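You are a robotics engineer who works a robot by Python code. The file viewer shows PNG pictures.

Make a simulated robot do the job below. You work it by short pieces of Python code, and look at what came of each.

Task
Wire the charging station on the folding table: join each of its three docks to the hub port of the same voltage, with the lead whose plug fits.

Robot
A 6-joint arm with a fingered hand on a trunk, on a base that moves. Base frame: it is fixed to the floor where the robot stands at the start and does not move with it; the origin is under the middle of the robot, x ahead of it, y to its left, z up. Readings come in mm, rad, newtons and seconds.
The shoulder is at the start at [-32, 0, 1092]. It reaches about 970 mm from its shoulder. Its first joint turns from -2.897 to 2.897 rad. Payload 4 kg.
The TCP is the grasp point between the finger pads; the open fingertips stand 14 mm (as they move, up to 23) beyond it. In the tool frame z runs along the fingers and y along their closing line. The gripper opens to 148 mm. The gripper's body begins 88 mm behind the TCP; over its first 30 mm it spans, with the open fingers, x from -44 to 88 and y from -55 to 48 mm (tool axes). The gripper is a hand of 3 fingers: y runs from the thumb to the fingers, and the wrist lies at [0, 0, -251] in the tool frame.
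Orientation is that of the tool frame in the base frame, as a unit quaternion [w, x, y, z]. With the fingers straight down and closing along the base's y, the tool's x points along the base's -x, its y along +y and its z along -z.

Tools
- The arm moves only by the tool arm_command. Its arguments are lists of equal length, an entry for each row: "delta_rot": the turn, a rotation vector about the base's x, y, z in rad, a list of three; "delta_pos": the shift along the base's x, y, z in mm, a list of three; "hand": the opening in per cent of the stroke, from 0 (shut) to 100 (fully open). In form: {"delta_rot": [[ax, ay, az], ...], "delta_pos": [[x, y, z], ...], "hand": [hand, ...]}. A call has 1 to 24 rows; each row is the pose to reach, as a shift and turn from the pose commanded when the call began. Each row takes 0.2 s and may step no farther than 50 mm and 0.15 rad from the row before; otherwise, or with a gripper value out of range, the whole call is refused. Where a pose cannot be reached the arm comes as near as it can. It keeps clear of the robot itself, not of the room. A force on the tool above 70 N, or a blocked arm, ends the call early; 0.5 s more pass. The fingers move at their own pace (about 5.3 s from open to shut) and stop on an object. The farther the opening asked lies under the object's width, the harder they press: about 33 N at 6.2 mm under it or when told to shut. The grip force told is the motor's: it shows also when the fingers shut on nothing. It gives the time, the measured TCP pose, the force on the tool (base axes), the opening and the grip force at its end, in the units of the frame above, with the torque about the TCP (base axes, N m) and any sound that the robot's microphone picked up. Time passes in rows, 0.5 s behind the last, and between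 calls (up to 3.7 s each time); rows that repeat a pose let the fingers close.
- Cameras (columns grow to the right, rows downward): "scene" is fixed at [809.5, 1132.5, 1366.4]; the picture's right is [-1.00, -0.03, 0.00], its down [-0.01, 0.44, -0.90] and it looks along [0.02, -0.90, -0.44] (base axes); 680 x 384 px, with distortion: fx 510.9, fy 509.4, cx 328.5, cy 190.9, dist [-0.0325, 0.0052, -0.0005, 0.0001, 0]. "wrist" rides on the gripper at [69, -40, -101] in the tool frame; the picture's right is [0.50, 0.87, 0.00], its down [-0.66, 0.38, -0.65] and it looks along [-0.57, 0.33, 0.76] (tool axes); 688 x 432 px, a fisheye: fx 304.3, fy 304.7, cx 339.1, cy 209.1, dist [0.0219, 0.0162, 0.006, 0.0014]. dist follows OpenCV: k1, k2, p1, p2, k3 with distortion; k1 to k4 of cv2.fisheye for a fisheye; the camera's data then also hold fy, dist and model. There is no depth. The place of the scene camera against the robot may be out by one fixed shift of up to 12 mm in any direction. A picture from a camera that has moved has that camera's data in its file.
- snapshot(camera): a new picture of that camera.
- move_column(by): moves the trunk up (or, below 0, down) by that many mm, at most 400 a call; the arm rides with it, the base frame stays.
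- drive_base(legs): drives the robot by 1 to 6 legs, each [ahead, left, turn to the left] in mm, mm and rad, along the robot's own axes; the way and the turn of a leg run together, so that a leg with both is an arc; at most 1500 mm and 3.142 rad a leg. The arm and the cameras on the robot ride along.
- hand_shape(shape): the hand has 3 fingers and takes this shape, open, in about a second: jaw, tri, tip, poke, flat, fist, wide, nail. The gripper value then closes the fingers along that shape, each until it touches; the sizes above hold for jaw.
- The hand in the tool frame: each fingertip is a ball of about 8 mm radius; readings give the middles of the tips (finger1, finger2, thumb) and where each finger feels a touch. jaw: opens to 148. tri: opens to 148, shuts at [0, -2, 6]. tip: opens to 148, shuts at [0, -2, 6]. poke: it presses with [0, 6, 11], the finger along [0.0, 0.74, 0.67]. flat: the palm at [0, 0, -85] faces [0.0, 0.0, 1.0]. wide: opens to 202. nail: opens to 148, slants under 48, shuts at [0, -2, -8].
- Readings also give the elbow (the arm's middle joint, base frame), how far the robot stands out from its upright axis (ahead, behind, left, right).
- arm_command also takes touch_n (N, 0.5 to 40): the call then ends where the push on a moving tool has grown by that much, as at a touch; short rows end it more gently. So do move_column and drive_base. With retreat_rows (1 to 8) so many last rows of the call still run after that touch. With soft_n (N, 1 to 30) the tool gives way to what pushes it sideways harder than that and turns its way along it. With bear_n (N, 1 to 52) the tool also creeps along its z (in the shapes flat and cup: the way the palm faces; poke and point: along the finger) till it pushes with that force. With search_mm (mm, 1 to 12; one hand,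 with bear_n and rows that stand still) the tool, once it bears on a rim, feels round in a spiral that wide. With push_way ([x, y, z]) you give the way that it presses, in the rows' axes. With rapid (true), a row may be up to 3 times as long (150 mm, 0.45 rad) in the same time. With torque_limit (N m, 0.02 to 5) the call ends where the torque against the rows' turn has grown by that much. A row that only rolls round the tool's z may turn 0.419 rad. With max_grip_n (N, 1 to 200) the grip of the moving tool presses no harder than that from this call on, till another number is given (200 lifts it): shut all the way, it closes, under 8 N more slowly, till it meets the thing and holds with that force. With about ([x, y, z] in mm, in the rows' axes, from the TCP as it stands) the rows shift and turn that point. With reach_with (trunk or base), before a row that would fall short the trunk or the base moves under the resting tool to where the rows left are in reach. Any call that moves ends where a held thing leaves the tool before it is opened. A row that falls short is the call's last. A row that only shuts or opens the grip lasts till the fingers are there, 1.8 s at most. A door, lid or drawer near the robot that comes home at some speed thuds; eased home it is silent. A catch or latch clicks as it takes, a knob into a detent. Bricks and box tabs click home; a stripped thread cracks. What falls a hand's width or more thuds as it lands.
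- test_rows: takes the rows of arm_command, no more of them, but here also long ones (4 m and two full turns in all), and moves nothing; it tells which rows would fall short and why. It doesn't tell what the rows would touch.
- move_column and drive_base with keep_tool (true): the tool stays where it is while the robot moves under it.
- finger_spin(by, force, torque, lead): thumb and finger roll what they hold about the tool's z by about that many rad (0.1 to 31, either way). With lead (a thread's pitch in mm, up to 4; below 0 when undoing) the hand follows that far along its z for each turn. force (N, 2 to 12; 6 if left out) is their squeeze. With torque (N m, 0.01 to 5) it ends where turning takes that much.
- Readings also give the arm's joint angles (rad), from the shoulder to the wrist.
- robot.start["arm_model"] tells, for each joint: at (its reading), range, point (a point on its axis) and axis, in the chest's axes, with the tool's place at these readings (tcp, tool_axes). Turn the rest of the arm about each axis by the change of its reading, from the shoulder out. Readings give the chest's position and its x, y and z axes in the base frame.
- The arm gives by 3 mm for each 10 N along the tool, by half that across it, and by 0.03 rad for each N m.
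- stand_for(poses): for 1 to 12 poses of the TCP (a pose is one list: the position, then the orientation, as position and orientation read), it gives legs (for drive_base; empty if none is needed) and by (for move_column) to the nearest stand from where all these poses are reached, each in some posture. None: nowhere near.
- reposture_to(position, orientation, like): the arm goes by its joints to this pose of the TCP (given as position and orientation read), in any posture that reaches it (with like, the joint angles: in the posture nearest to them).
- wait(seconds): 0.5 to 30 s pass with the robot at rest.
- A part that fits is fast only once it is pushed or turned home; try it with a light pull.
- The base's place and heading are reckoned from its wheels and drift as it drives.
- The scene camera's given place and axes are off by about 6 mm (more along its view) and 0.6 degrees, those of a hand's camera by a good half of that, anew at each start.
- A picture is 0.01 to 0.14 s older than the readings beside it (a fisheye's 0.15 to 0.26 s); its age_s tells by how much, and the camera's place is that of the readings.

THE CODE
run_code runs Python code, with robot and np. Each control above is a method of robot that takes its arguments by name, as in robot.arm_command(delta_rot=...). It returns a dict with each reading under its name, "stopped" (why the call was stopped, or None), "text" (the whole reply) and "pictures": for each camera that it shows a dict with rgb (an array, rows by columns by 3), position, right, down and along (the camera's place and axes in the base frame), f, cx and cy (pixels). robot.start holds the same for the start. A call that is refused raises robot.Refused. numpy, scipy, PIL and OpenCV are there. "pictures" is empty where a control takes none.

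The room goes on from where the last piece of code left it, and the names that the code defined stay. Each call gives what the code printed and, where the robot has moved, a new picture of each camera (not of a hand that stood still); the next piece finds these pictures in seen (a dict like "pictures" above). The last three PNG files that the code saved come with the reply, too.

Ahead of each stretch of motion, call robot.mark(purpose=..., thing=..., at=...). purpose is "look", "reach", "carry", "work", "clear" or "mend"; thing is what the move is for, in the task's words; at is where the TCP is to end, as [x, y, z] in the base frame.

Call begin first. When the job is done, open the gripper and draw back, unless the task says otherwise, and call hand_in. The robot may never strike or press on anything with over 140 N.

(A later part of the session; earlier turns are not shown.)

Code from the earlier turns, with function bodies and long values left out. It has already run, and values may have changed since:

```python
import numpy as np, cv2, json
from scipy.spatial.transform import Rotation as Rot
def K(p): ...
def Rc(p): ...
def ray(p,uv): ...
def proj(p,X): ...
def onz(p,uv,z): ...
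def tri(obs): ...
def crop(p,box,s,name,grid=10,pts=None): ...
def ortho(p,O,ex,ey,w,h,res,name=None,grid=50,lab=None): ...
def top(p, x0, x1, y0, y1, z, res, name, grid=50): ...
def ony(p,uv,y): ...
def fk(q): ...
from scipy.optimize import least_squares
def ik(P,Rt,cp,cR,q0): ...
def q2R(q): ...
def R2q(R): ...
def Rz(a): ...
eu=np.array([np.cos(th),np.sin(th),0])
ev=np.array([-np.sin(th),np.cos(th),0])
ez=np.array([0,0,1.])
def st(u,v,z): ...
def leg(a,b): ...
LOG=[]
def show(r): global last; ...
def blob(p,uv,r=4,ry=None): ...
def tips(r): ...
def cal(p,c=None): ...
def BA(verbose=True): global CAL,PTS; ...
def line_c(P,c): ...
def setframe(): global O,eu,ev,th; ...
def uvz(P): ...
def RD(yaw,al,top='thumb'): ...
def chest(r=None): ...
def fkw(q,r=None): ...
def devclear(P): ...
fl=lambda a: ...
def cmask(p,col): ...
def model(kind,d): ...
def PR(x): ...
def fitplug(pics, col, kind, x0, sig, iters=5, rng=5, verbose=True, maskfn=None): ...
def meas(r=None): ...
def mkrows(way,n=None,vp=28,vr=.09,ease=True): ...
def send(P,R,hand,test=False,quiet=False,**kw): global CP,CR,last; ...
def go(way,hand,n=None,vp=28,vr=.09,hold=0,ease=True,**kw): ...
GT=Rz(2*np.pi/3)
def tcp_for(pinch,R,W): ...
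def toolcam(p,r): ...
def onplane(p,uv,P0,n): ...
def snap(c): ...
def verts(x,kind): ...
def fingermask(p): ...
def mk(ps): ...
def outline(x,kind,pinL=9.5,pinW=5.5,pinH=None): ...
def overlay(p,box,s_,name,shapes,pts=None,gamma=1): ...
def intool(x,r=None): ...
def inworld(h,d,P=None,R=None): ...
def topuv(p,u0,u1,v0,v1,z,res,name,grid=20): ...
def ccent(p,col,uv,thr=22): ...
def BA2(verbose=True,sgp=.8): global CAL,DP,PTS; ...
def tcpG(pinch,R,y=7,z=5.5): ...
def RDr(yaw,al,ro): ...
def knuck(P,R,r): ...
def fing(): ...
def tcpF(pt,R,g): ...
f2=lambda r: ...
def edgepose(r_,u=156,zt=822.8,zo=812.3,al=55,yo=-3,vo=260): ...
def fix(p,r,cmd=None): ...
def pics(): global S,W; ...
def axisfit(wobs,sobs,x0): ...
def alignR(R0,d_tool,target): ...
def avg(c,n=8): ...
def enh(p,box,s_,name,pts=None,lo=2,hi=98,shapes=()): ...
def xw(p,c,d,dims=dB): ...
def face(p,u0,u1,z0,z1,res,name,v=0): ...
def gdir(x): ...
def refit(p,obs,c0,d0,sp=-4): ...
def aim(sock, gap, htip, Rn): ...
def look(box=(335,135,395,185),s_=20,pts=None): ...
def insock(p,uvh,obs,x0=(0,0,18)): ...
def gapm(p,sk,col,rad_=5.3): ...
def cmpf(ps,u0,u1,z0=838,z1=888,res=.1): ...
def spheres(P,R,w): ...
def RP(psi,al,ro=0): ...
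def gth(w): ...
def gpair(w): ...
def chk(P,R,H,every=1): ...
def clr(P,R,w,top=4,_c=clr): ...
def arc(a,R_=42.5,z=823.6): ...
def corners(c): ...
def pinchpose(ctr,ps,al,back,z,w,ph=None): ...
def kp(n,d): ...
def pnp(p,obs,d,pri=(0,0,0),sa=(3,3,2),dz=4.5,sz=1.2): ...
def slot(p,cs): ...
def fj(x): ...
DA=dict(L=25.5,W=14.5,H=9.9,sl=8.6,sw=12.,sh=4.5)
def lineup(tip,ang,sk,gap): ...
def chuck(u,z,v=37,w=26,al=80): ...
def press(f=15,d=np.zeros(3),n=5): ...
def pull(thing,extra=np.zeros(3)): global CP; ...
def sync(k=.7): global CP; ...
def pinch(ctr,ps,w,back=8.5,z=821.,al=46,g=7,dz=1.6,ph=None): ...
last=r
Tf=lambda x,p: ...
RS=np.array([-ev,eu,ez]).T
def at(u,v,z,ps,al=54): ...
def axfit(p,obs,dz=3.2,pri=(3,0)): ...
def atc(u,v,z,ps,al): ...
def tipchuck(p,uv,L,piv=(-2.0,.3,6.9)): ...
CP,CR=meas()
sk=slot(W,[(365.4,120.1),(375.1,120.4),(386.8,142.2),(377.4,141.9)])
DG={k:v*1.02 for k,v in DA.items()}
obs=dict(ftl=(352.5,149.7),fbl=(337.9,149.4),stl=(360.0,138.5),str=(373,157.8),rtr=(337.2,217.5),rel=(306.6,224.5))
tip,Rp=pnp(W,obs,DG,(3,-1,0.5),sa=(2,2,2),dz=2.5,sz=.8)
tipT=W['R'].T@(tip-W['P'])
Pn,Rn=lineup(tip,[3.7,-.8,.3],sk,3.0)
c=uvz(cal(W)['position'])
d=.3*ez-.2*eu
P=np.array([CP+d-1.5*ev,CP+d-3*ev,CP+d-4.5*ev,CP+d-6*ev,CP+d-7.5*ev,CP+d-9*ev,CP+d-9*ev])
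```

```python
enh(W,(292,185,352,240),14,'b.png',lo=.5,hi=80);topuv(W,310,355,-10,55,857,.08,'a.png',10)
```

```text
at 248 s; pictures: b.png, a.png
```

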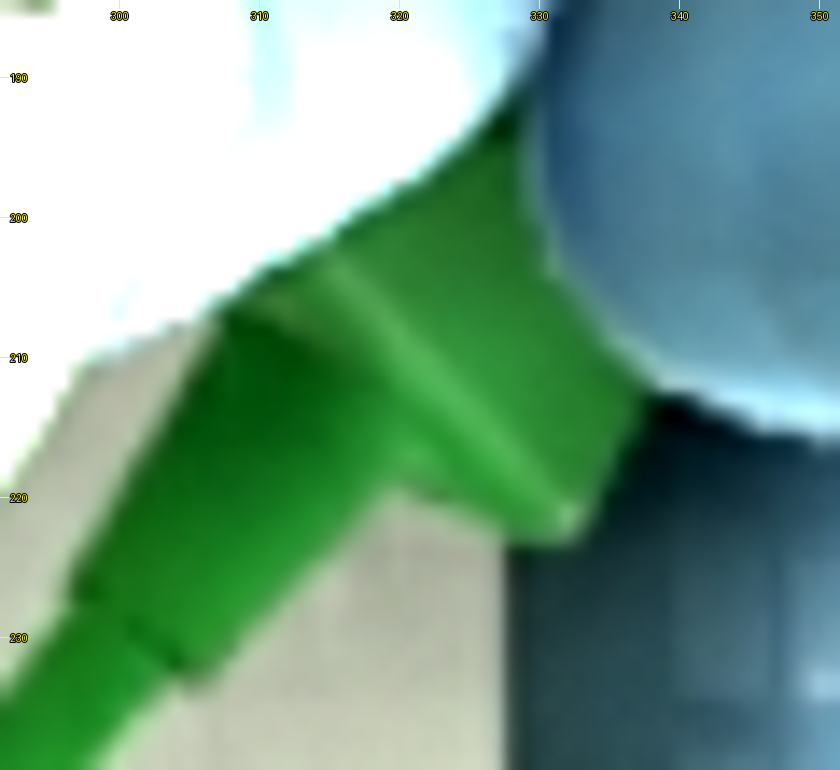

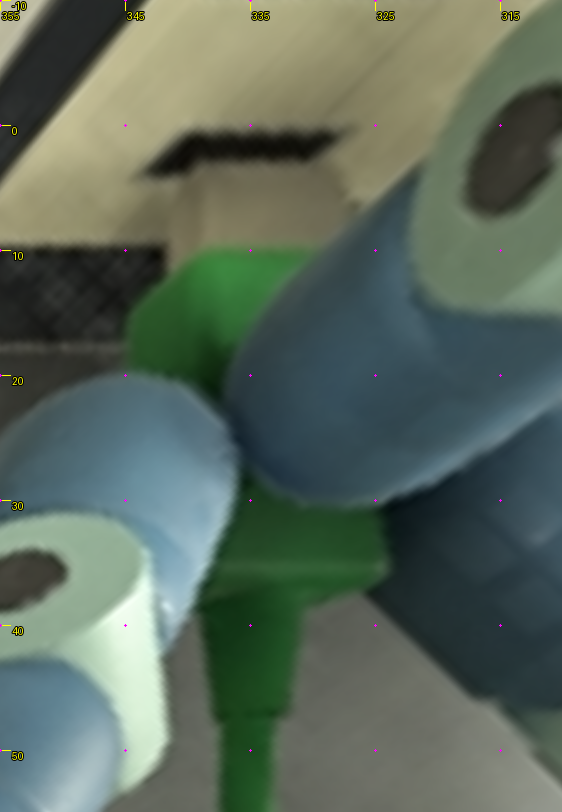

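```python
W3=W;CP=W['P'].copy();CR=W['R'].copy()
d=2.1*ez+2.2*eu
P=np.array([CP+.5*d+.3*ev,CP+d+.3*ev]+[CP+d-k*ev for k in (.3,1,1.7,2.4,3.1,3.8,4.5,4.5)]);r=send(P,np.array([CR]*len(P)),0,touch_n=1.6);fing()
pics();W['rgb']=avg('wrist',4)['rgb'];face(W,318,348,840,865,.04,'a.png');print(uvz(W['P']),uvz(W3['P']));enh(W,(320,115,390,175),14,'b.png',lo=0.5,hi=99.5)
```

```text
time: 250.4
position: [1124.6, 387.6, 867.6]
wrist_force: [-0.2, 0.9, -0.1]
torque: [-0.02, 0.0, 0.0]
grip_width: 14.2
gripper_force: 3.1
fingertips: [[3.5, 2.3, 2.9], [-14.6, 9.4, 7.0], [0.5, -16.1, 4.6]]
touch: [-, [-12.6, 4.0, 5.1], [-3.6, -9.7, 6.8]]
joint angles: [-0.401, 0.593, 0.0, 1.991, 0.857, -0.513, 0.534]
joints allow a turn about the tool's z of: [2.443, -3.491]
robot x, y, heading: [896.8, 924.3, -1.46]
stopped in row 10: the force on the tool changed by as much as was asked; the commanded pose now lies on the row's line, as far along as the tool got
err [0.23 2.62 1.04] [ 0.01  0.01 -0.06] F(uvz) [-0.1   0.92 -0.1 ]
tips uvz [[334.3, 20.7, 868.6], [319.3, 27.1, 857.2], [349.0, 26.8, 858.7]] pair 29.7 G [[0.2, -4.2, 2.9], [15.4, 7.9, 7.0], [-14.2, 7.6, 4.6]]
touch [None, [325.1, 28.8, 857.8], [341.3, 25.9, 857.0]]
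[334.04  26.43 867.4 ] [332.09  27.6  864.46]
at 250 s; pictures: scene, wrist, a.png, b.png
```

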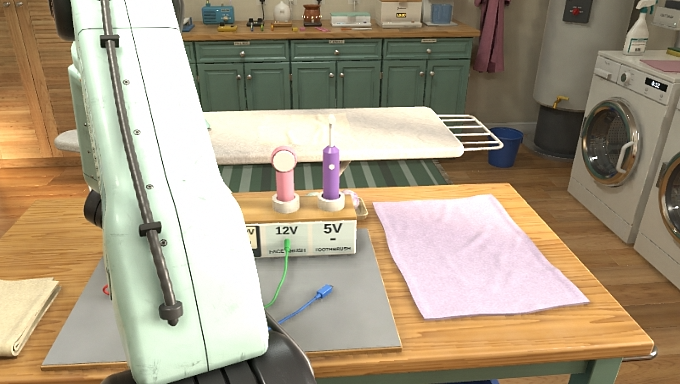

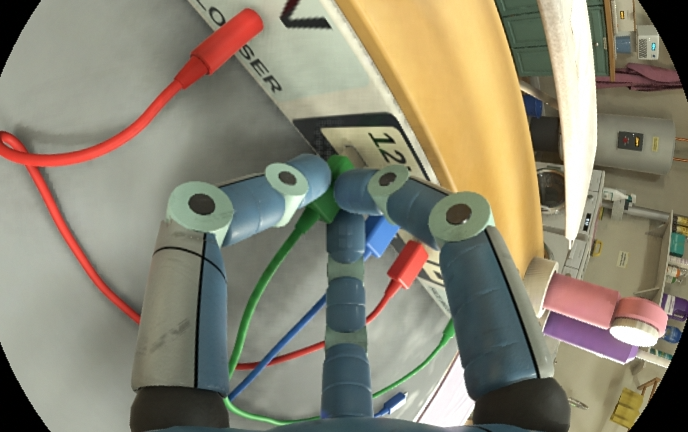

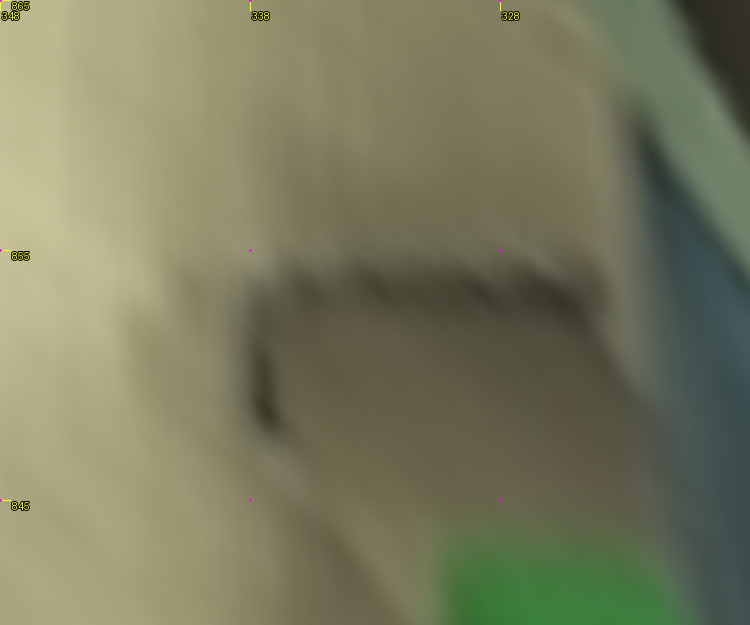

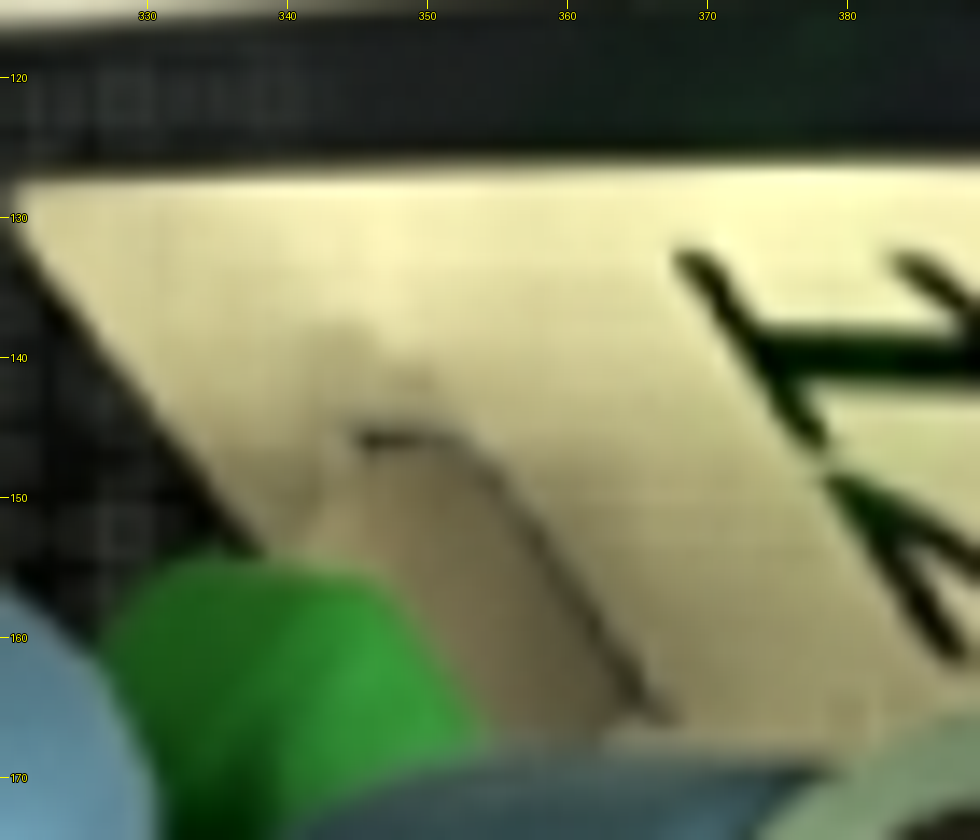

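```python
W4=W;CP=W['P'].copy();CR=W['R'].copy();print(clr(CP,CR,0))
d=-.9*ez-.2*eu
P=np.array([CP+d*.7-.7*ev]+[CP+d-k*ev for k in (1.5,2.3,3.1,3.8,3.8)]);r=send(P,np.array([CR]*len(P)),0);fing()
pics();W['rgb']=avg('wrist',4)['rgb'];cmpf((W4,W),315,345,835,865,.06);print(uvz(W['P']),uvz(W4['P']));enh(W,(290,115,400,235),8,'b.png',lo=0.5,hi=99.5)
```

```text
[(8.6, 'f1_0', 'station'), (14.9, 'f1_1', 'station'), (16.4, 'f1_m', 'station'), (16.5, 'th_0', 'station')]
time: 252.1
position: [1124.5, 385.6, 868.4]
wrist_force: [-0.3, 2.3, 0.5]
torque: [0.06, 0.02, -0.03]
grip_width: 14.2
gripper_force: 6.9
fingertips: [[0.3, 0.0, 1.1], [-15.1, 8.9, 5.1], [0.6, -15.4, 4.9]]
touch: [[0.3, -6.2, 9.2], [-12.5, 4.0, 4.8], [-2.8, -9.6, 4.9]]
joint angles: [-0.398, 0.599, 0.0, 1.983, 0.86, -0.508, 0.527]
joints allow a turn about the tool's z of: [2.443, -3.491]
robot x, y, heading: [896.8, 924.3, -1.46]
err [0.53 1.14 1.9 ] [-0.02  0.11  0.01] F(uvz) [-0.04  2.32  0.5 ]
tips uvz [[334.6, 22.7, 867.8], [319.2, 26.9, 858.9], [348.0, 24.3, 859.6]] pair 28.9 G [[-0.1, -0.3, 1.1], [15.3, 8.6, 5.1], [-13.6, 7.2, 4.9]]
touch [[339.6, 18.7, 859.9], [324.8, 27.0, 858.9], [341.3, 24.8, 859.7]]
[334.04  24.22 867.43] [334.04  26.43 867.4 ]
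at 252 s; pictures: scene, wrist, a.png, b.png
```

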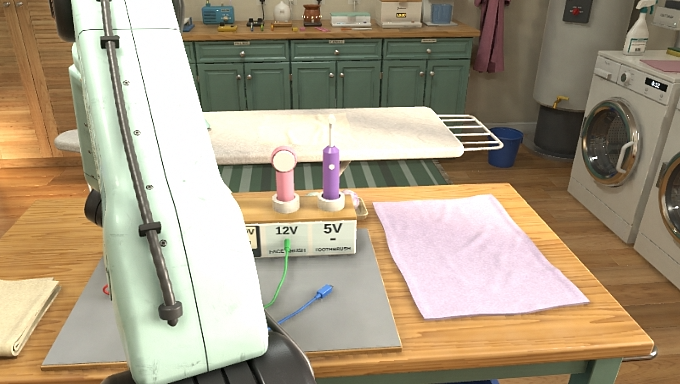

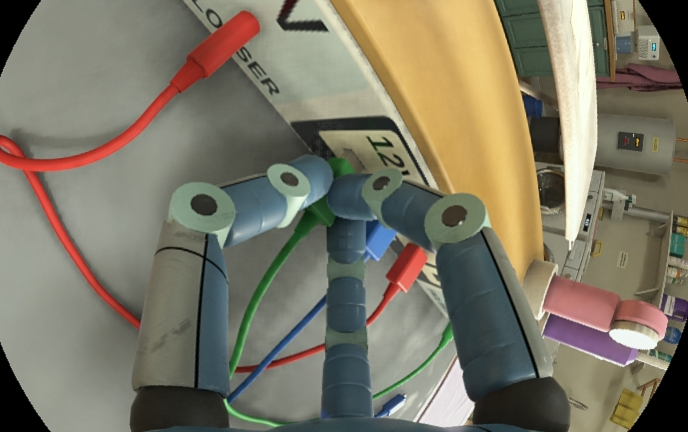

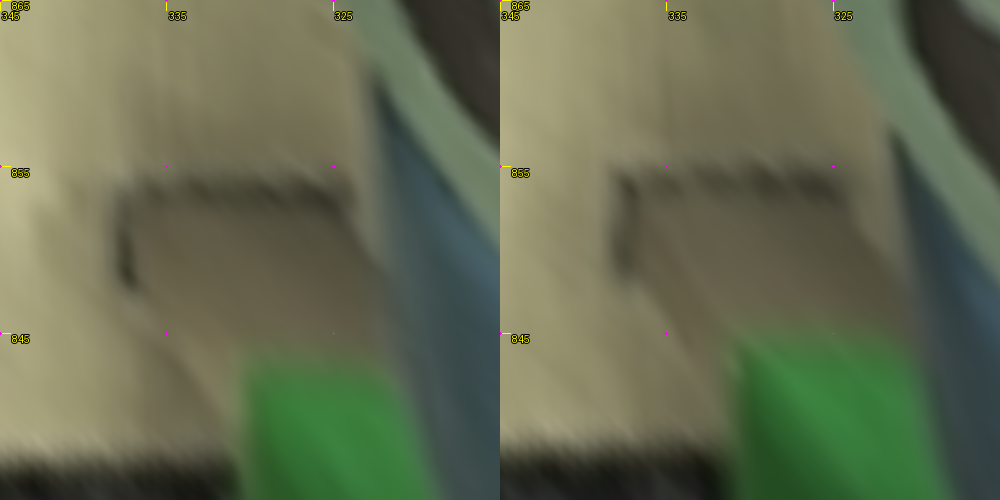

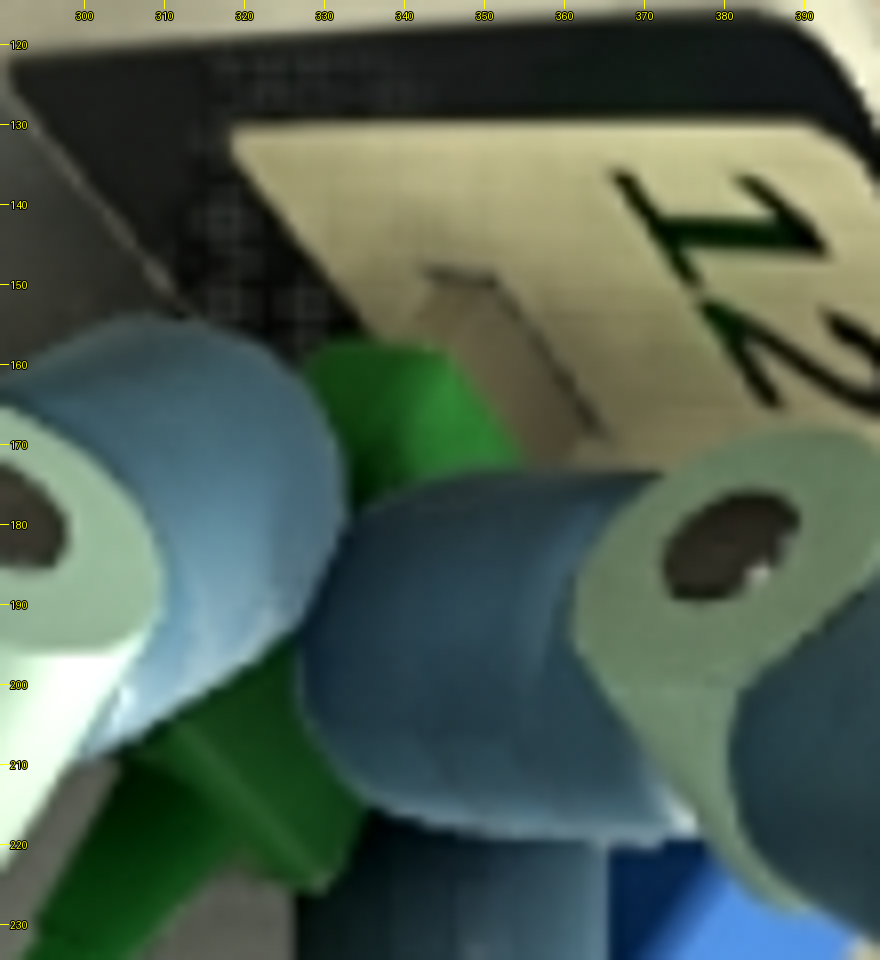

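```python
W5=W
P=np.array([CP-.3*ez-k*ev for k in (.7,1.4,2,2,2)]);r=send(P,np.array([CR]*len(P)),0,bear_n=5,push_way=fl(-ev));fing()
pics();W['rgb']=avg('wrist',4)['rgb'];cmpf((W5,W),315,345,835,865,.06);print(uvz(W['P']),uvz(W5['P']));enh(W,(290,115,400,235),8,'b.png',lo=0.5,hi=99.5)
```

```text
time: 253.2
position: [1124.8, 383.8, 865.3]
wrist_force: [0.5, 5.5, 1.4]
mean force: [-0.23, 5.37, 1.11]
torque: [-0.02, 0.02, 0.0]
grip_width: 14.2
gripper_force: 7.1
fingertips: [[0.3, 0.0, 1.1], [-15.1, 8.9, 5.1], [0.6, -15.4, 4.9]]
touch: [[0.4, -6.4, 10.1], [-12.2, 3.8, 6.1], [-3.2, -10.3, 4.9]]
joint angles: [-0.396, 0.6, 0.0, 1.977, 0.862, -0.504, 0.524]
joints allow a turn about the tool's z of: [2.443, -3.491]
robot x, y, heading: [896.8, 924.3, -1.46]
err [ 0.61  1.33 -0.9 ] [-0.02  0.11  0.01] F(uvz) [1.12 5.41 1.4 ]
tips uvz [[334.7, 20.9, 864.7], [319.3, 25.1, 855.8], [348.1, 22.5, 856.5]] pair 28.9 G [[-0.1, -0.3, 1.1], [15.3, 8.6, 5.1], [-13.6, 7.2, 4.9]]
touch [[339.8, 16.2, 856.1], [325.1, 24.1, 855.0], [341.9, 23.4, 856.1]]
[334.11  22.45 866.17] [334.04  24.22 867.43]
at 253 s; pictures: scene, wrist, a.png, b.png
```

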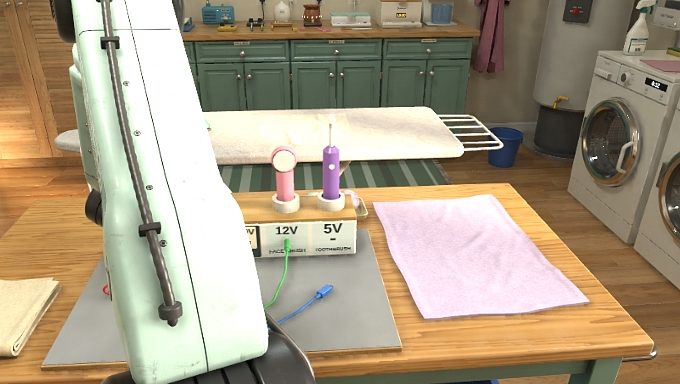

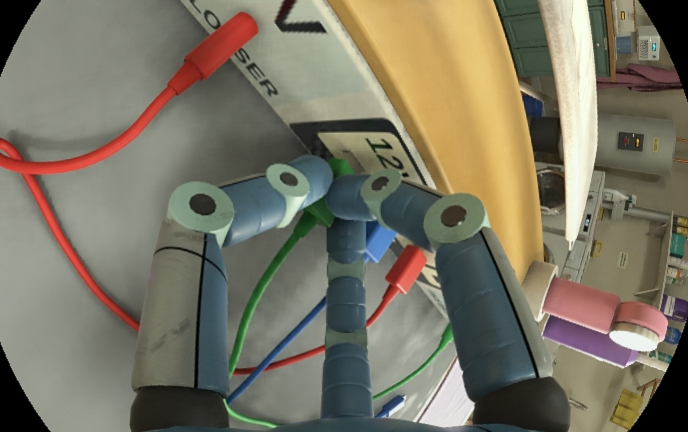

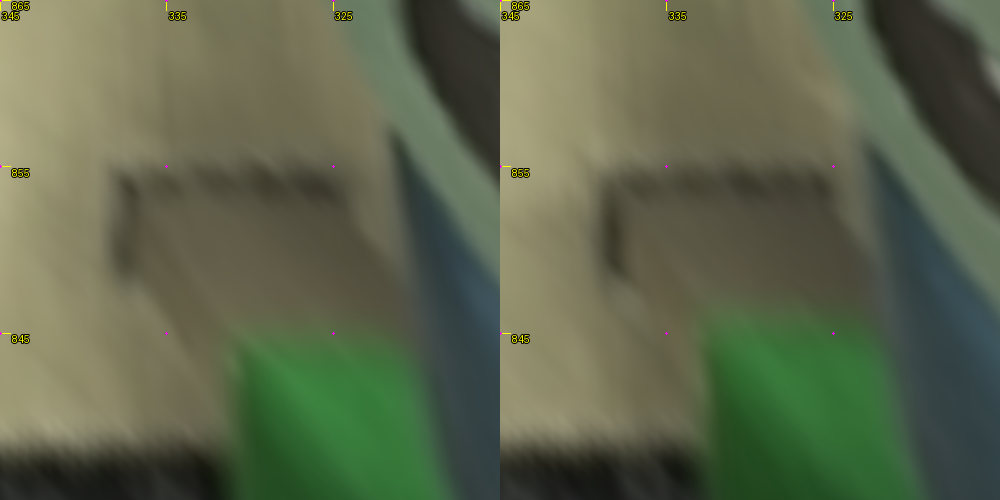

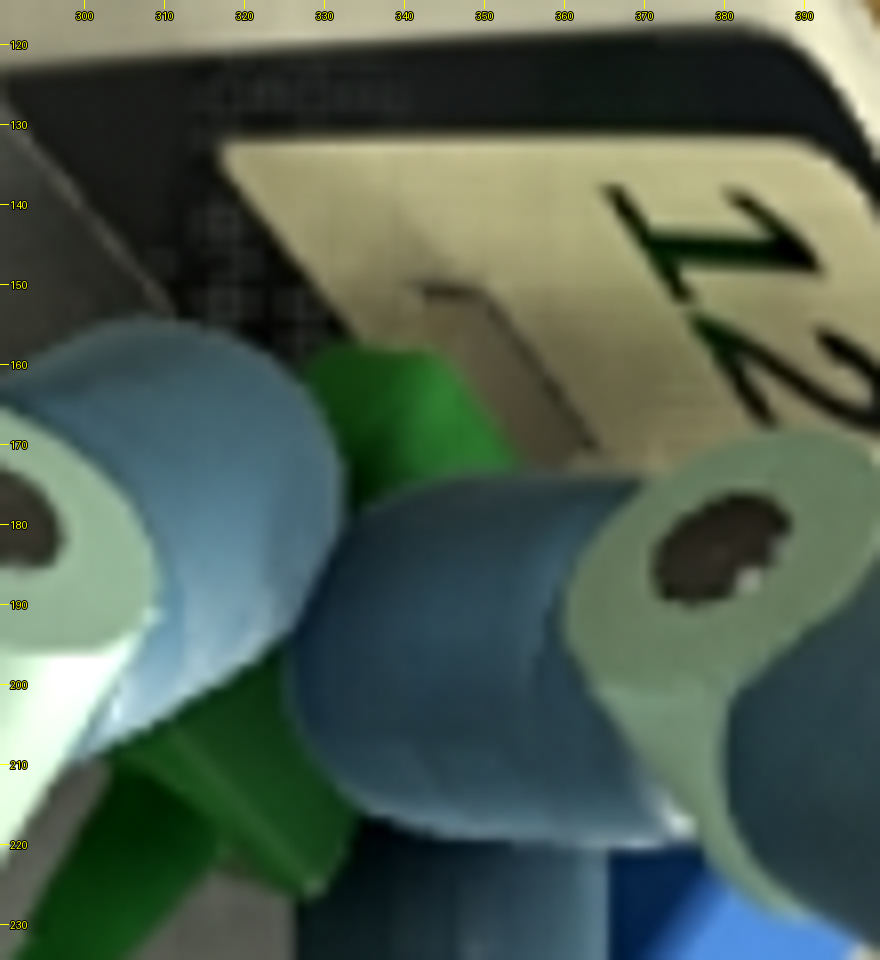

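```python
W6=W
psn=86.3
m=W['P']+W['R']@GT@np.array([0,8,5.0]);print(uvz(m),np.degrees(Rot.from_matrix(W['R']@RP(psn,46.2).T).as_rotvec()))
F=np.array([eu,ev,ez])@np.array(last.get('mean force',last['wrist_force']));print(F,[k for k in last.keys()])
print(LOG[-1]['text'][-300:])
print(uvz(CP))
```

```text
[334.08  24.4  856.94] [0.07 0.92 0.21]
[0.38 5.36 1.11] ['stopped', 'text', 'time', 'position', 'orientation', 'wrist_force', 'mean force', 'torque', 'grip_width', 'gripper_force', 'shape', 'fingertips', 'touch', 'joint angles', 'elbow', "joints allow a turn about the tool's z of", 'trunk travel left (down, up)', 'robot x, y, heading', 'stands out', 'chest position', 'chest axes', 'pictures']
rn about the tool's z of: [2.443, -3.491]
trunk travel left (down, up): [-244.0, 72.0]
robot x, y, heading: [896.8, 924.3, -1.46]
stands out: [585.0, 296.0, 364.0, 260.0]
chest position: [889.2, 991.5, 1097.8]
chest axes: [[0.1141, -0.9809, -0.1573], [0.9933, 0.1155, 0.0], [0.0182, -0.1563, 0.9875]]
[334.59  21.88 865.3 ]
at 253 s; pictures: none, as the robot has not moved
```

```python
CP=W['P']-.53*F[1]*ev-.45*F[0]*eu-.3*F[2]*ez;CR=W['R'].copy()
g=[0,8,5.0]
rows=[(m,RP(psn,52),14),(m+.3*ev,RP(psn,59.5),18),(m+1*ev-.5*ez,RP(87,66),22),(m+3*ev-ez,RP(88,72),22),(m+8*ev-2*ez,RP(89,76),22),(m+14*ev-3*ez,RP(90,78),22)]
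P=[tcpF(a,b,g) for a,b,c in rows];R=[b for a,b,c in rows];H=[c for a,b,c in rows]
R78=RP(90,78);Pe=tcpF(st(333.3,41,860),R78,[0,0,5]);P+=[Pe,Pe];R+=[R78,R78];H+=[22,22]
P=np.array(P);R=np.array(R);chk(P,R,H)
robot.mark(purpose='reach',thing='rear of the green USB plug, to press it home',at=fl(Pe))
r=send(P,R,H);fing();pics();W['rgb']=avg('wrist',4)['rgb'];cmpf((W6,W),310,350,835,875,.08);enh(W,(280,95,410,235),7,'b.png',lo=0.5,hi=99.5)
```

```text
0 [334.  23. 866.] [-0.41  0.63 -0.    2.03  0.7  -0.66  0.71] 0.0 [(1.5, 'f1_0', 'station'), (9.9, 'f1_1', 'station')]
1 [334.  25. 866.] [-0.42  0.68  0.    2.07  0.61 -0.86  0.82] 0.0 [(3.2, 'f1_0', 'station'), (9.4, 'f2_1', 'plug288')]
2 [334.  27. 866.] [-0.43  0.74 -0.    2.09  0.55 -1.04  0.89] 0.0 [(5.5, 'f1_0', 'station'), (7.3, 'f2_1', 'plug288')]
3 [334.  30. 865.] [-0.43  0.8   0.    2.11  0.5  -1.21  0.94] 0.0 [(7.4, 'f2_1', 'plug288'), (10.1, 'f1_0', 'station')]
4 [334.  35. 864.] [-0.43  0.84  0.    2.12  0.46 -1.32  0.97] 0.0 [(9.8, 'f2_1', 'plug288'), (12.5, 'f2_0', 'plug288')]
5 [334.  42. 863.] [-0.43  0.87 -0.    2.14  0.44 -1.39  0.99] 0.0 [(12.6, 'f2_0', 'plug288'), (13.6, 'f2_1', 'plug288')]
6 [333.  46. 861.] [-0.43  0.87  0.    2.15  0.44 -1.4   0.99] 0.0 [(12.6, 'f2_0', 'plug288'), (16.8, 'f2_1', 'plug288')]
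7 [333.  46. 861.] [-0.43  0.87  0.    2.15  0.44 -1.4   0.99] 0.0 [(12.6, 'f2_0', 'plug288'), (16.8, 'f2_1', 'plug288')]
time: 255.3
position: [1120.9, 409.2, 861.7]
wrist_force: [-0.3, -1.0, -0.2]
torque: [-0.03, 0.02, -0.05]
grip_width: 20.1
gripper_force: 0.0
fingertips: [[14.6, 8.2, 6.8], [-15.1, 10.1, 6.1], [0.0, -18.0, 6.1]]
joint angles: [-0.433, 0.864, 0.0, 2.152, 0.442, -1.403, 0.993]
joints allow a turn about the tool's z of: [1.92, -4.014]
robot x, y, heading: [896.8, 924.3, -1.46]
err [0.1  1.69 0.66] [0.28 0.1  0.04] F(uvz) [-0.41 -0.96 -0.2 ]
tips uvz [[333.8, 37.4, 876.6], [317.3, 43.3, 852.6], [349.2, 43.5, 851.6]] pair 31.9 G [[-0.2, -16.7, 6.8], [16.3, 8.0, 6.1], [-15.6, 9.0, 6.1]]
at 255 s; pictures: scene, wrist, a.png, b.png
```

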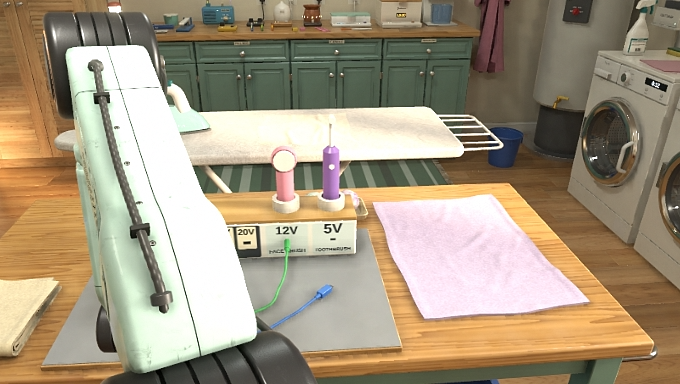

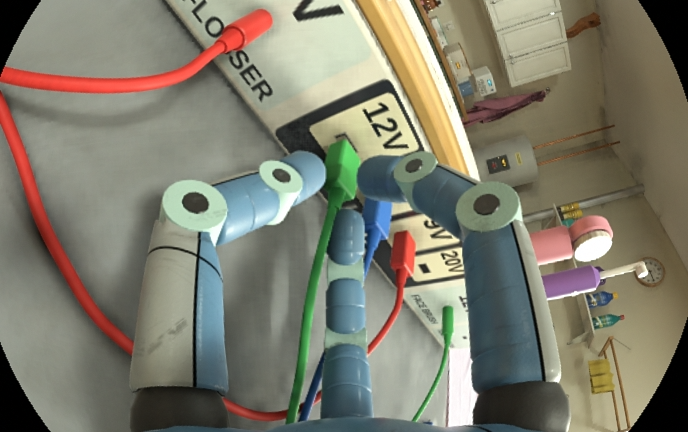

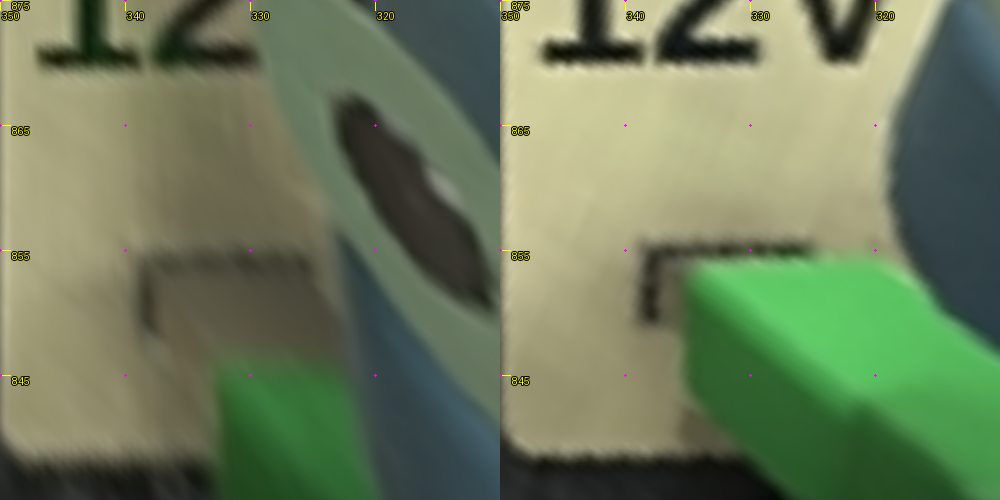

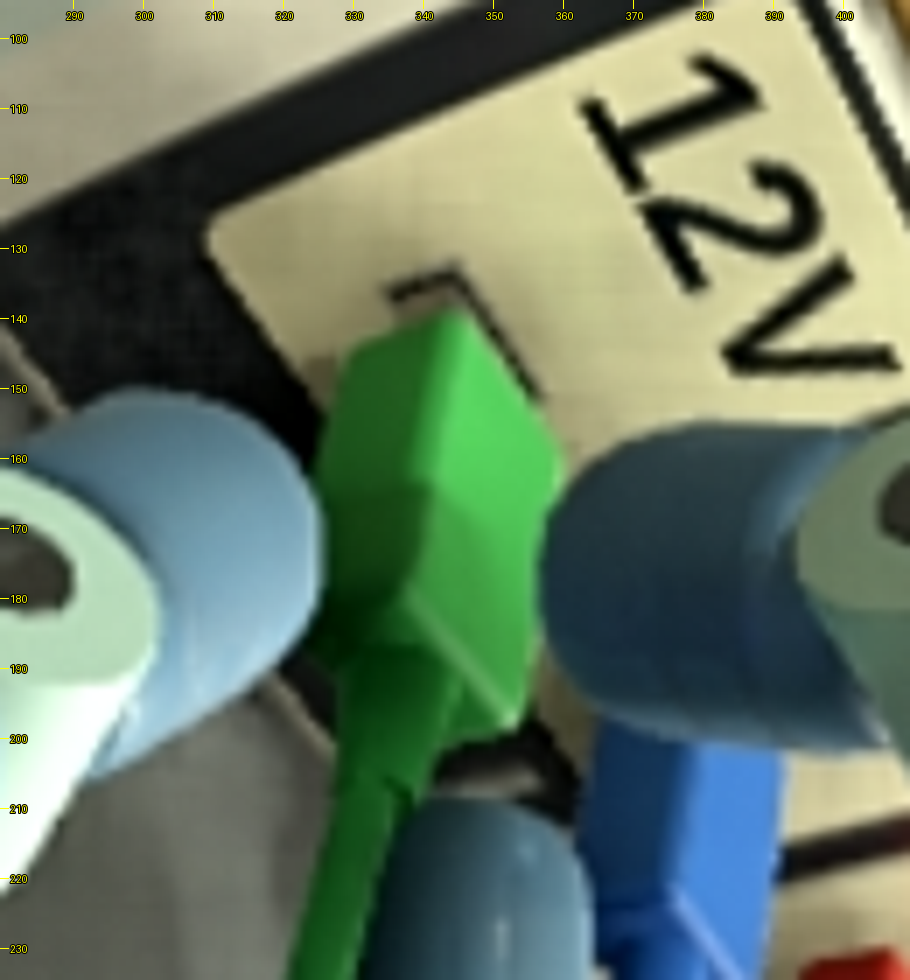

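```python
def pnpfree(p,obs,d,x0,sig):
    c=cal(p);Rr=lambda x:RS@Rot.from_euler('ZYX',x[3:],degrees=True).as_matrix()
    def f(x): return np.concatenate([(proj(c,st(*x[:3])+Rr(x)@kp(n,d))[0]-uv)/.6 for n,uv in obs.items()]+[(x-x0)/sig])
    r=least_squares(f,np.array(x0,float));x=r.x;R=Rr(x);C=st(*x[:3])
    print('ctr,ypr',x,'rear',uvz(C-R[:,0]*d['L']/2),'rel',uvz(C+R@kp('rel',d)),'tip',uvz(C+R@kp('tip',d)),'\nres',r.fun.round(1));return C,R
C_,R_=pnpfree(W,dict(ftl=(344.5,137.8),ftr=(359.9,160.9),rtl=(338.1,178.8),rtr=(353.4,198.5),fbl=(329.8,145.2),rel=(333.4,205.2)),DG,np.array([332.5,19,853,0,0,0]),np.array([2,3,2,5,5,3]))
print(uvz(W['P']),uvz(CP))
```

```text
ctr,ypr [329.98  20.16 852.09   5.53  -1.48   1.79] rear [328.73  33.1  851.75] rel [327.76  43.05 851.5 ] tip [332.08  -1.5  852.65] 
res [ 2.6  2.8 -0.5 -1.9 -0.2 -3.   0.3 -1.5 -1.5  0.3 -0.7  3.2 -1.3  0.4 -0.5  1.1 -0.3  0.6]
[333.57  47.45 861.57] [333.3   45.89 861.04]
at 255 s; pictures: none, as the robot has not moved
```

```python
DG2=dict(DG);DG2['W']=15.5
C_,R_=pnpfree(W,dict(ftl=(344.5,137.8),ftr=(359.9,160.9),rtl=(338.1,178.0),rtr=(353.4,198.5),fbl=(329.8,145.2)),DG2,np.array([332.5,19,853,0,0,0]),np.array([2,3,2,5,5,3]))
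topuv(W,310,355,-5,60,858,.08,'a.png',10)
overlay(W,(300,120,390,225),9,'b.png',[C_+model('box',[DG2['L'],DG2['W'],DG2['H']])@R_.T],pts=C_+model('box',[DG2['L'],DG2['W'],DG2['H']])@R_.T)
```

```text
ctr,ypr [330.17  20.78 852.32   6.23  -1.97   1.9 ] rear [328.76  33.7  851.87] rel [327.68  43.63 851.53] tip [332.53  -0.86 853.07] 
res [ 2.1  2.1  0.1 -1.2 -1.  -0.9  0.9  0.4 -2.2 -0.5 -1.2  0.6 -0.3  1.2 -0.4  0.6]
at 255 s; pictures: a.png, b.png
```

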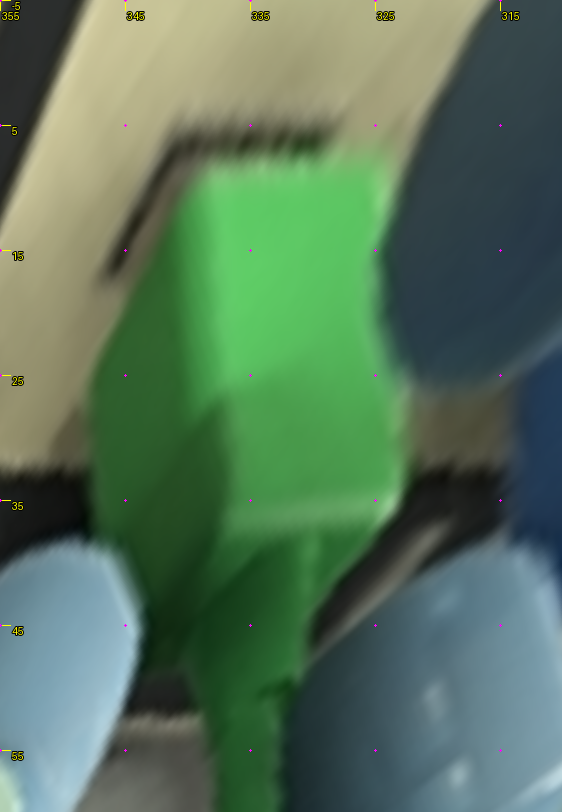

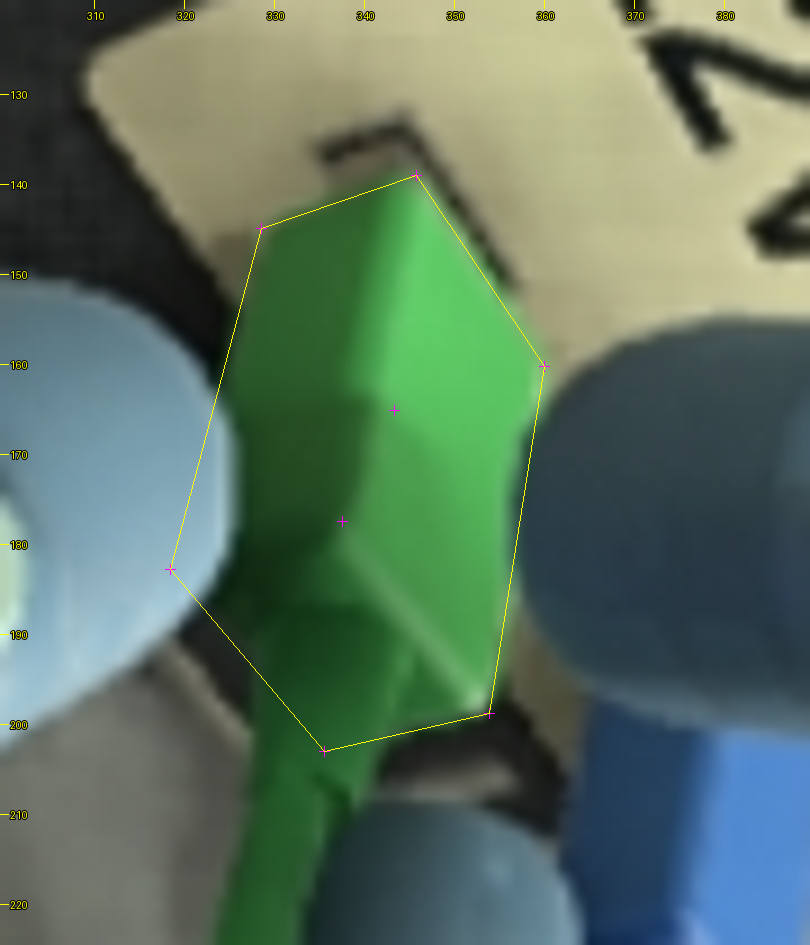

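```python
W7=W
r=chuck(331.6,853.4,v=41.5,w=22);pics();W['rgb']=avg('wrist',4)['rgb'];cmpf((W7,W),310,350,835,875,.08);enh(W,(280,95,410,235),7,'b.png',lo=0.5,hi=99.5)
```

```text
time: 258.0
position: [1117.9, 408.4, 854.9]
wrist_force: [-0.3, 1.5, -0.1]
mean force: [-0.46, 2.57, 0.14]
torque: [0.01, -0.03, 0.01]
grip_width: 0.3
gripper_force: 6.9
fingertips: [[5.8, 4.1, 4.9], [-9.2, 6.0, 7.1], [0.4, -8.5, 6.8]]
touch: [[2.2, -0.2, 9.1], [-6.7, 2.9, 8.3], [-2.4, -3.9, 9.5]]
joint angles: [-0.426, 0.906, 0.0, 2.136, 0.433, -1.461, 1.004]
joints allow a turn about the tool's z of: [1.92, -4.014]
robot x, y, heading: [896.8, 924.3, -1.46]
err [-1.09  1.66  1.  ] [0.13 0.18 0.02] F(uvz) [-0.13  1.52 -0.1 ]
tips uvz [[329.9, 41.0, 861.0], [320.7, 41.0, 848.8], [338.1, 41.1, 849.8]] pair 17.4 G [[0.7, -7.1, 4.9], [9.8, 5.0, 7.1], [-7.6, 3.9, 6.8]]
touch [[331.8, 37.8, 855.1], [324.6, 39.7, 849.2], [332.7, 38.5, 849.3]]
at 258 s; pictures: scene, wrist, a.png, b.png
```

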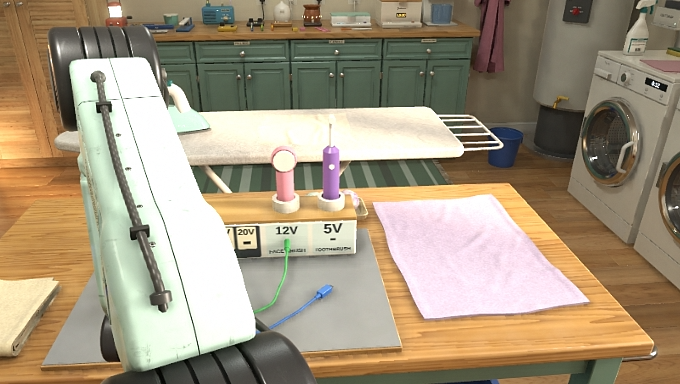

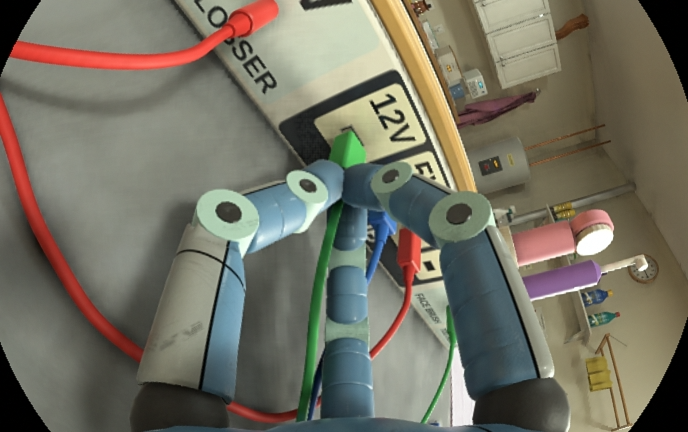

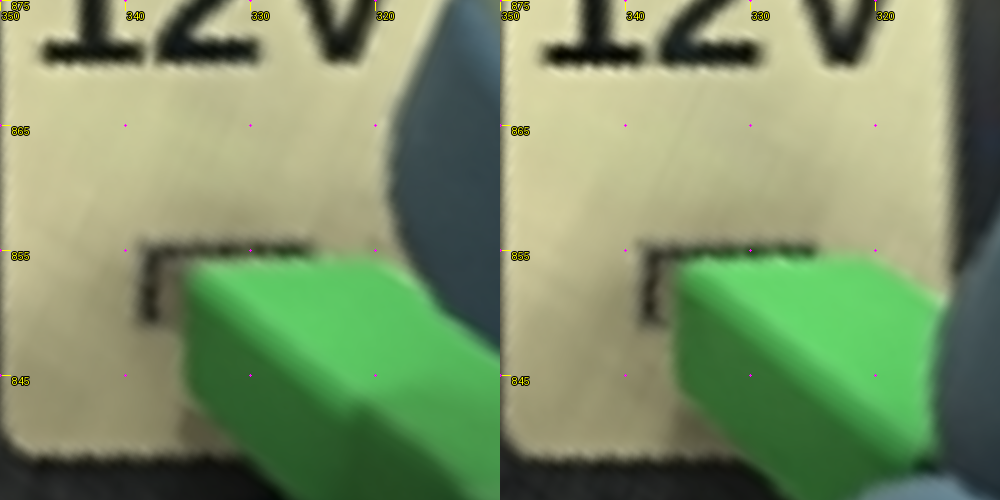

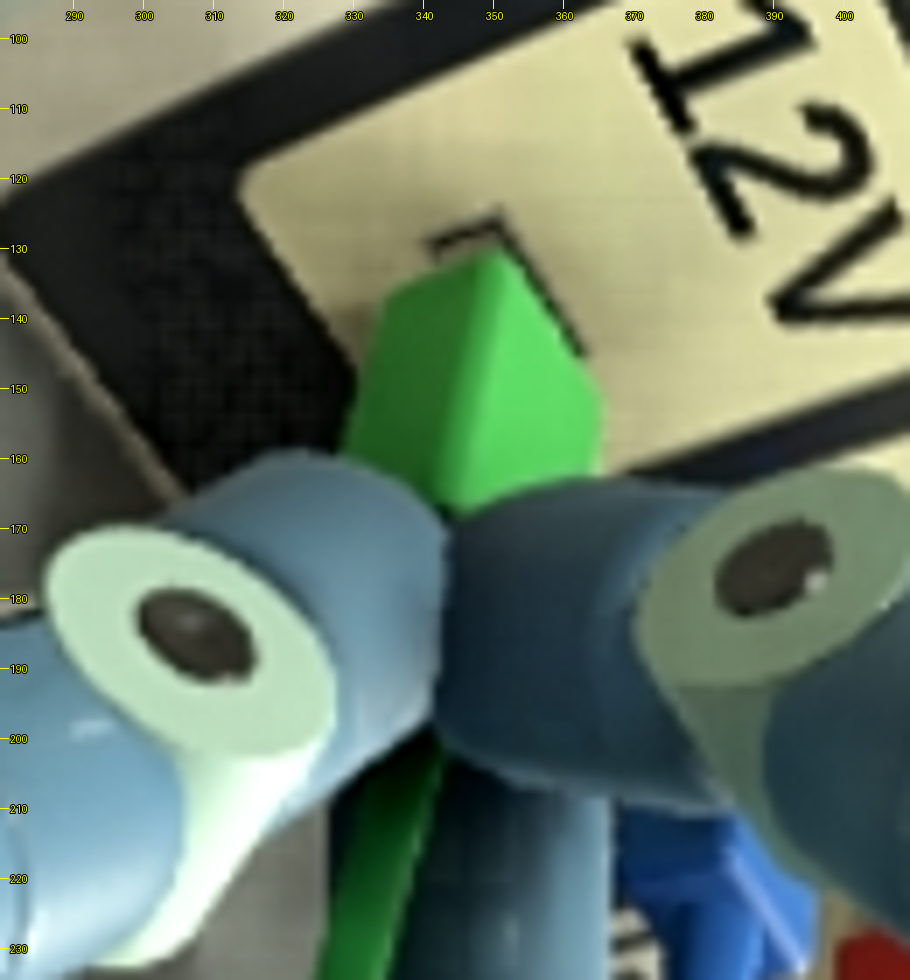

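```python
W8=W
robot.mark(purpose='work',thing='press the green USB plug home in the 12V hub port',at=fl(CP-6*ev))
r=press(15,2.4*eu+1.2*ez,n=6);pics();W['rgb']=avg('wrist',4)['rgb'];cmpf((W8,W),310,350,835,875,.08)
```

```text
time: 259.8
position: [1121.5, 402.7, 855.7]
wrist_force: [-6.4, 13.3, -0.8]
mean force: [-4.77, 12.43, -0.17]
torque: [0.13, 0.02, -0.23]
grip_width: 0.6
gripper_force: 7.2
fingertips: [[5.8, 4.1, 4.9], [-9.2, 6.0, 7.1], [0.4, -8.5, 6.8]]
touch: [[0.9, 1.2, 8.5], [-6.8, 4.1, 13.9], [-2.3, -3.8, 8.2]]
joint angles: [-0.426, 0.904, 0.0, 2.115, 0.436, -1.44, 0.998]
joints allow a turn about the tool's z of: [1.92, -4.014]
robot x, y, heading: [896.8, 924.4, -1.46]
heard: snap
err [-0.55  1.65  0.6 ] [ 0.23  0.03 -0.31] F(uvz) [-4.85 13.94 -0.8 ]
tips uvz [[332.8, 35.0, 861.8], [323.6, 35.0, 849.6], [341.0, 35.0, 850.7]] pair 17.4 G [[0.7, -7.1, 4.9], [9.8, 5.0, 7.1], [-7.6, 3.9, 6.8]]
touch [[332.8, 32.4, 855.5], [326.4, 28.1, 849.5], [335.6, 33.6, 850.4]]
at 260 s; pictures: scene, wrist, a.png
```

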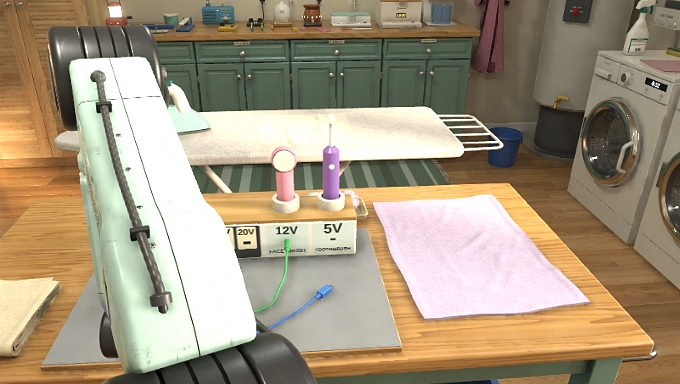

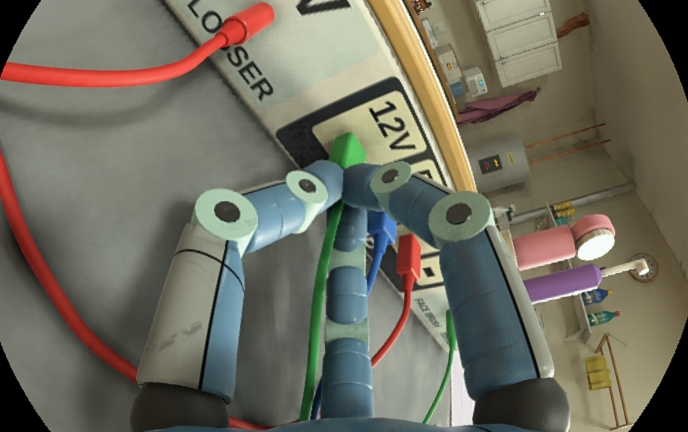

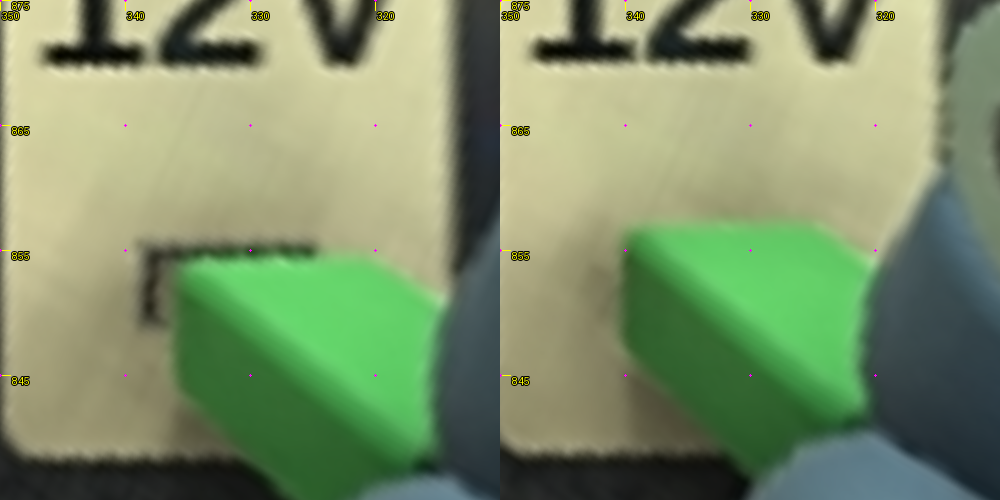

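```python
W9=W
r=pull('green USB plug in the 12V hub port',extra=-.7*ev+.4*eu);pics();W['rgb']=avg('wrist',4)['rgb'];cmpf((W9,W),310,350,835,875,.08)
```

```text
time: 261.1
position: [1121.0, 403.9, 854.7]
wrist_force: [1.4, -4.4, 0.5]
mean force: [0.75, -4.24, -0.15]
torque: [-0.01, 0.06, -0.01]
grip_width: 0.0
gripper_force: 7.2
fingertips: [[4.6, 1.5, 4.4], [-9.2, 6.0, 7.1], [0.4, -8.5, 6.8]]
touch: [[-0.4, -0.6, 7.4], [-6.2, 2.8, 7.9], [-1.7, -3.4, 6.8]]
joint angles: [-0.424, 0.906, 0.0, 2.124, 0.428, -1.456, 1.005]
joints allow a turn about the tool's z of: [1.92, -4.014]
robot x, y, heading: [896.8, 924.3, -1.46]
err [-0.68 -0.73 -1.  ] [-0.3  -0.23  0.36] F(uvz) [ 0.89 -4.53  0.5 ]
tips uvz [[334.1, 37.1, 858.6], [323.3, 36.1, 848.6], [340.7, 36.3, 849.7]] pair 17.4 G [[-1.0, -4.7, 4.4], [9.8, 5.0, 7.1], [-7.6, 3.9, 6.8]]
touch [[333.4, 35.1, 852.8], [327.6, 35.2, 849.4], [335.2, 36.1, 850.4]]
at 261 s; pictures: scene, wrist, a.png
```

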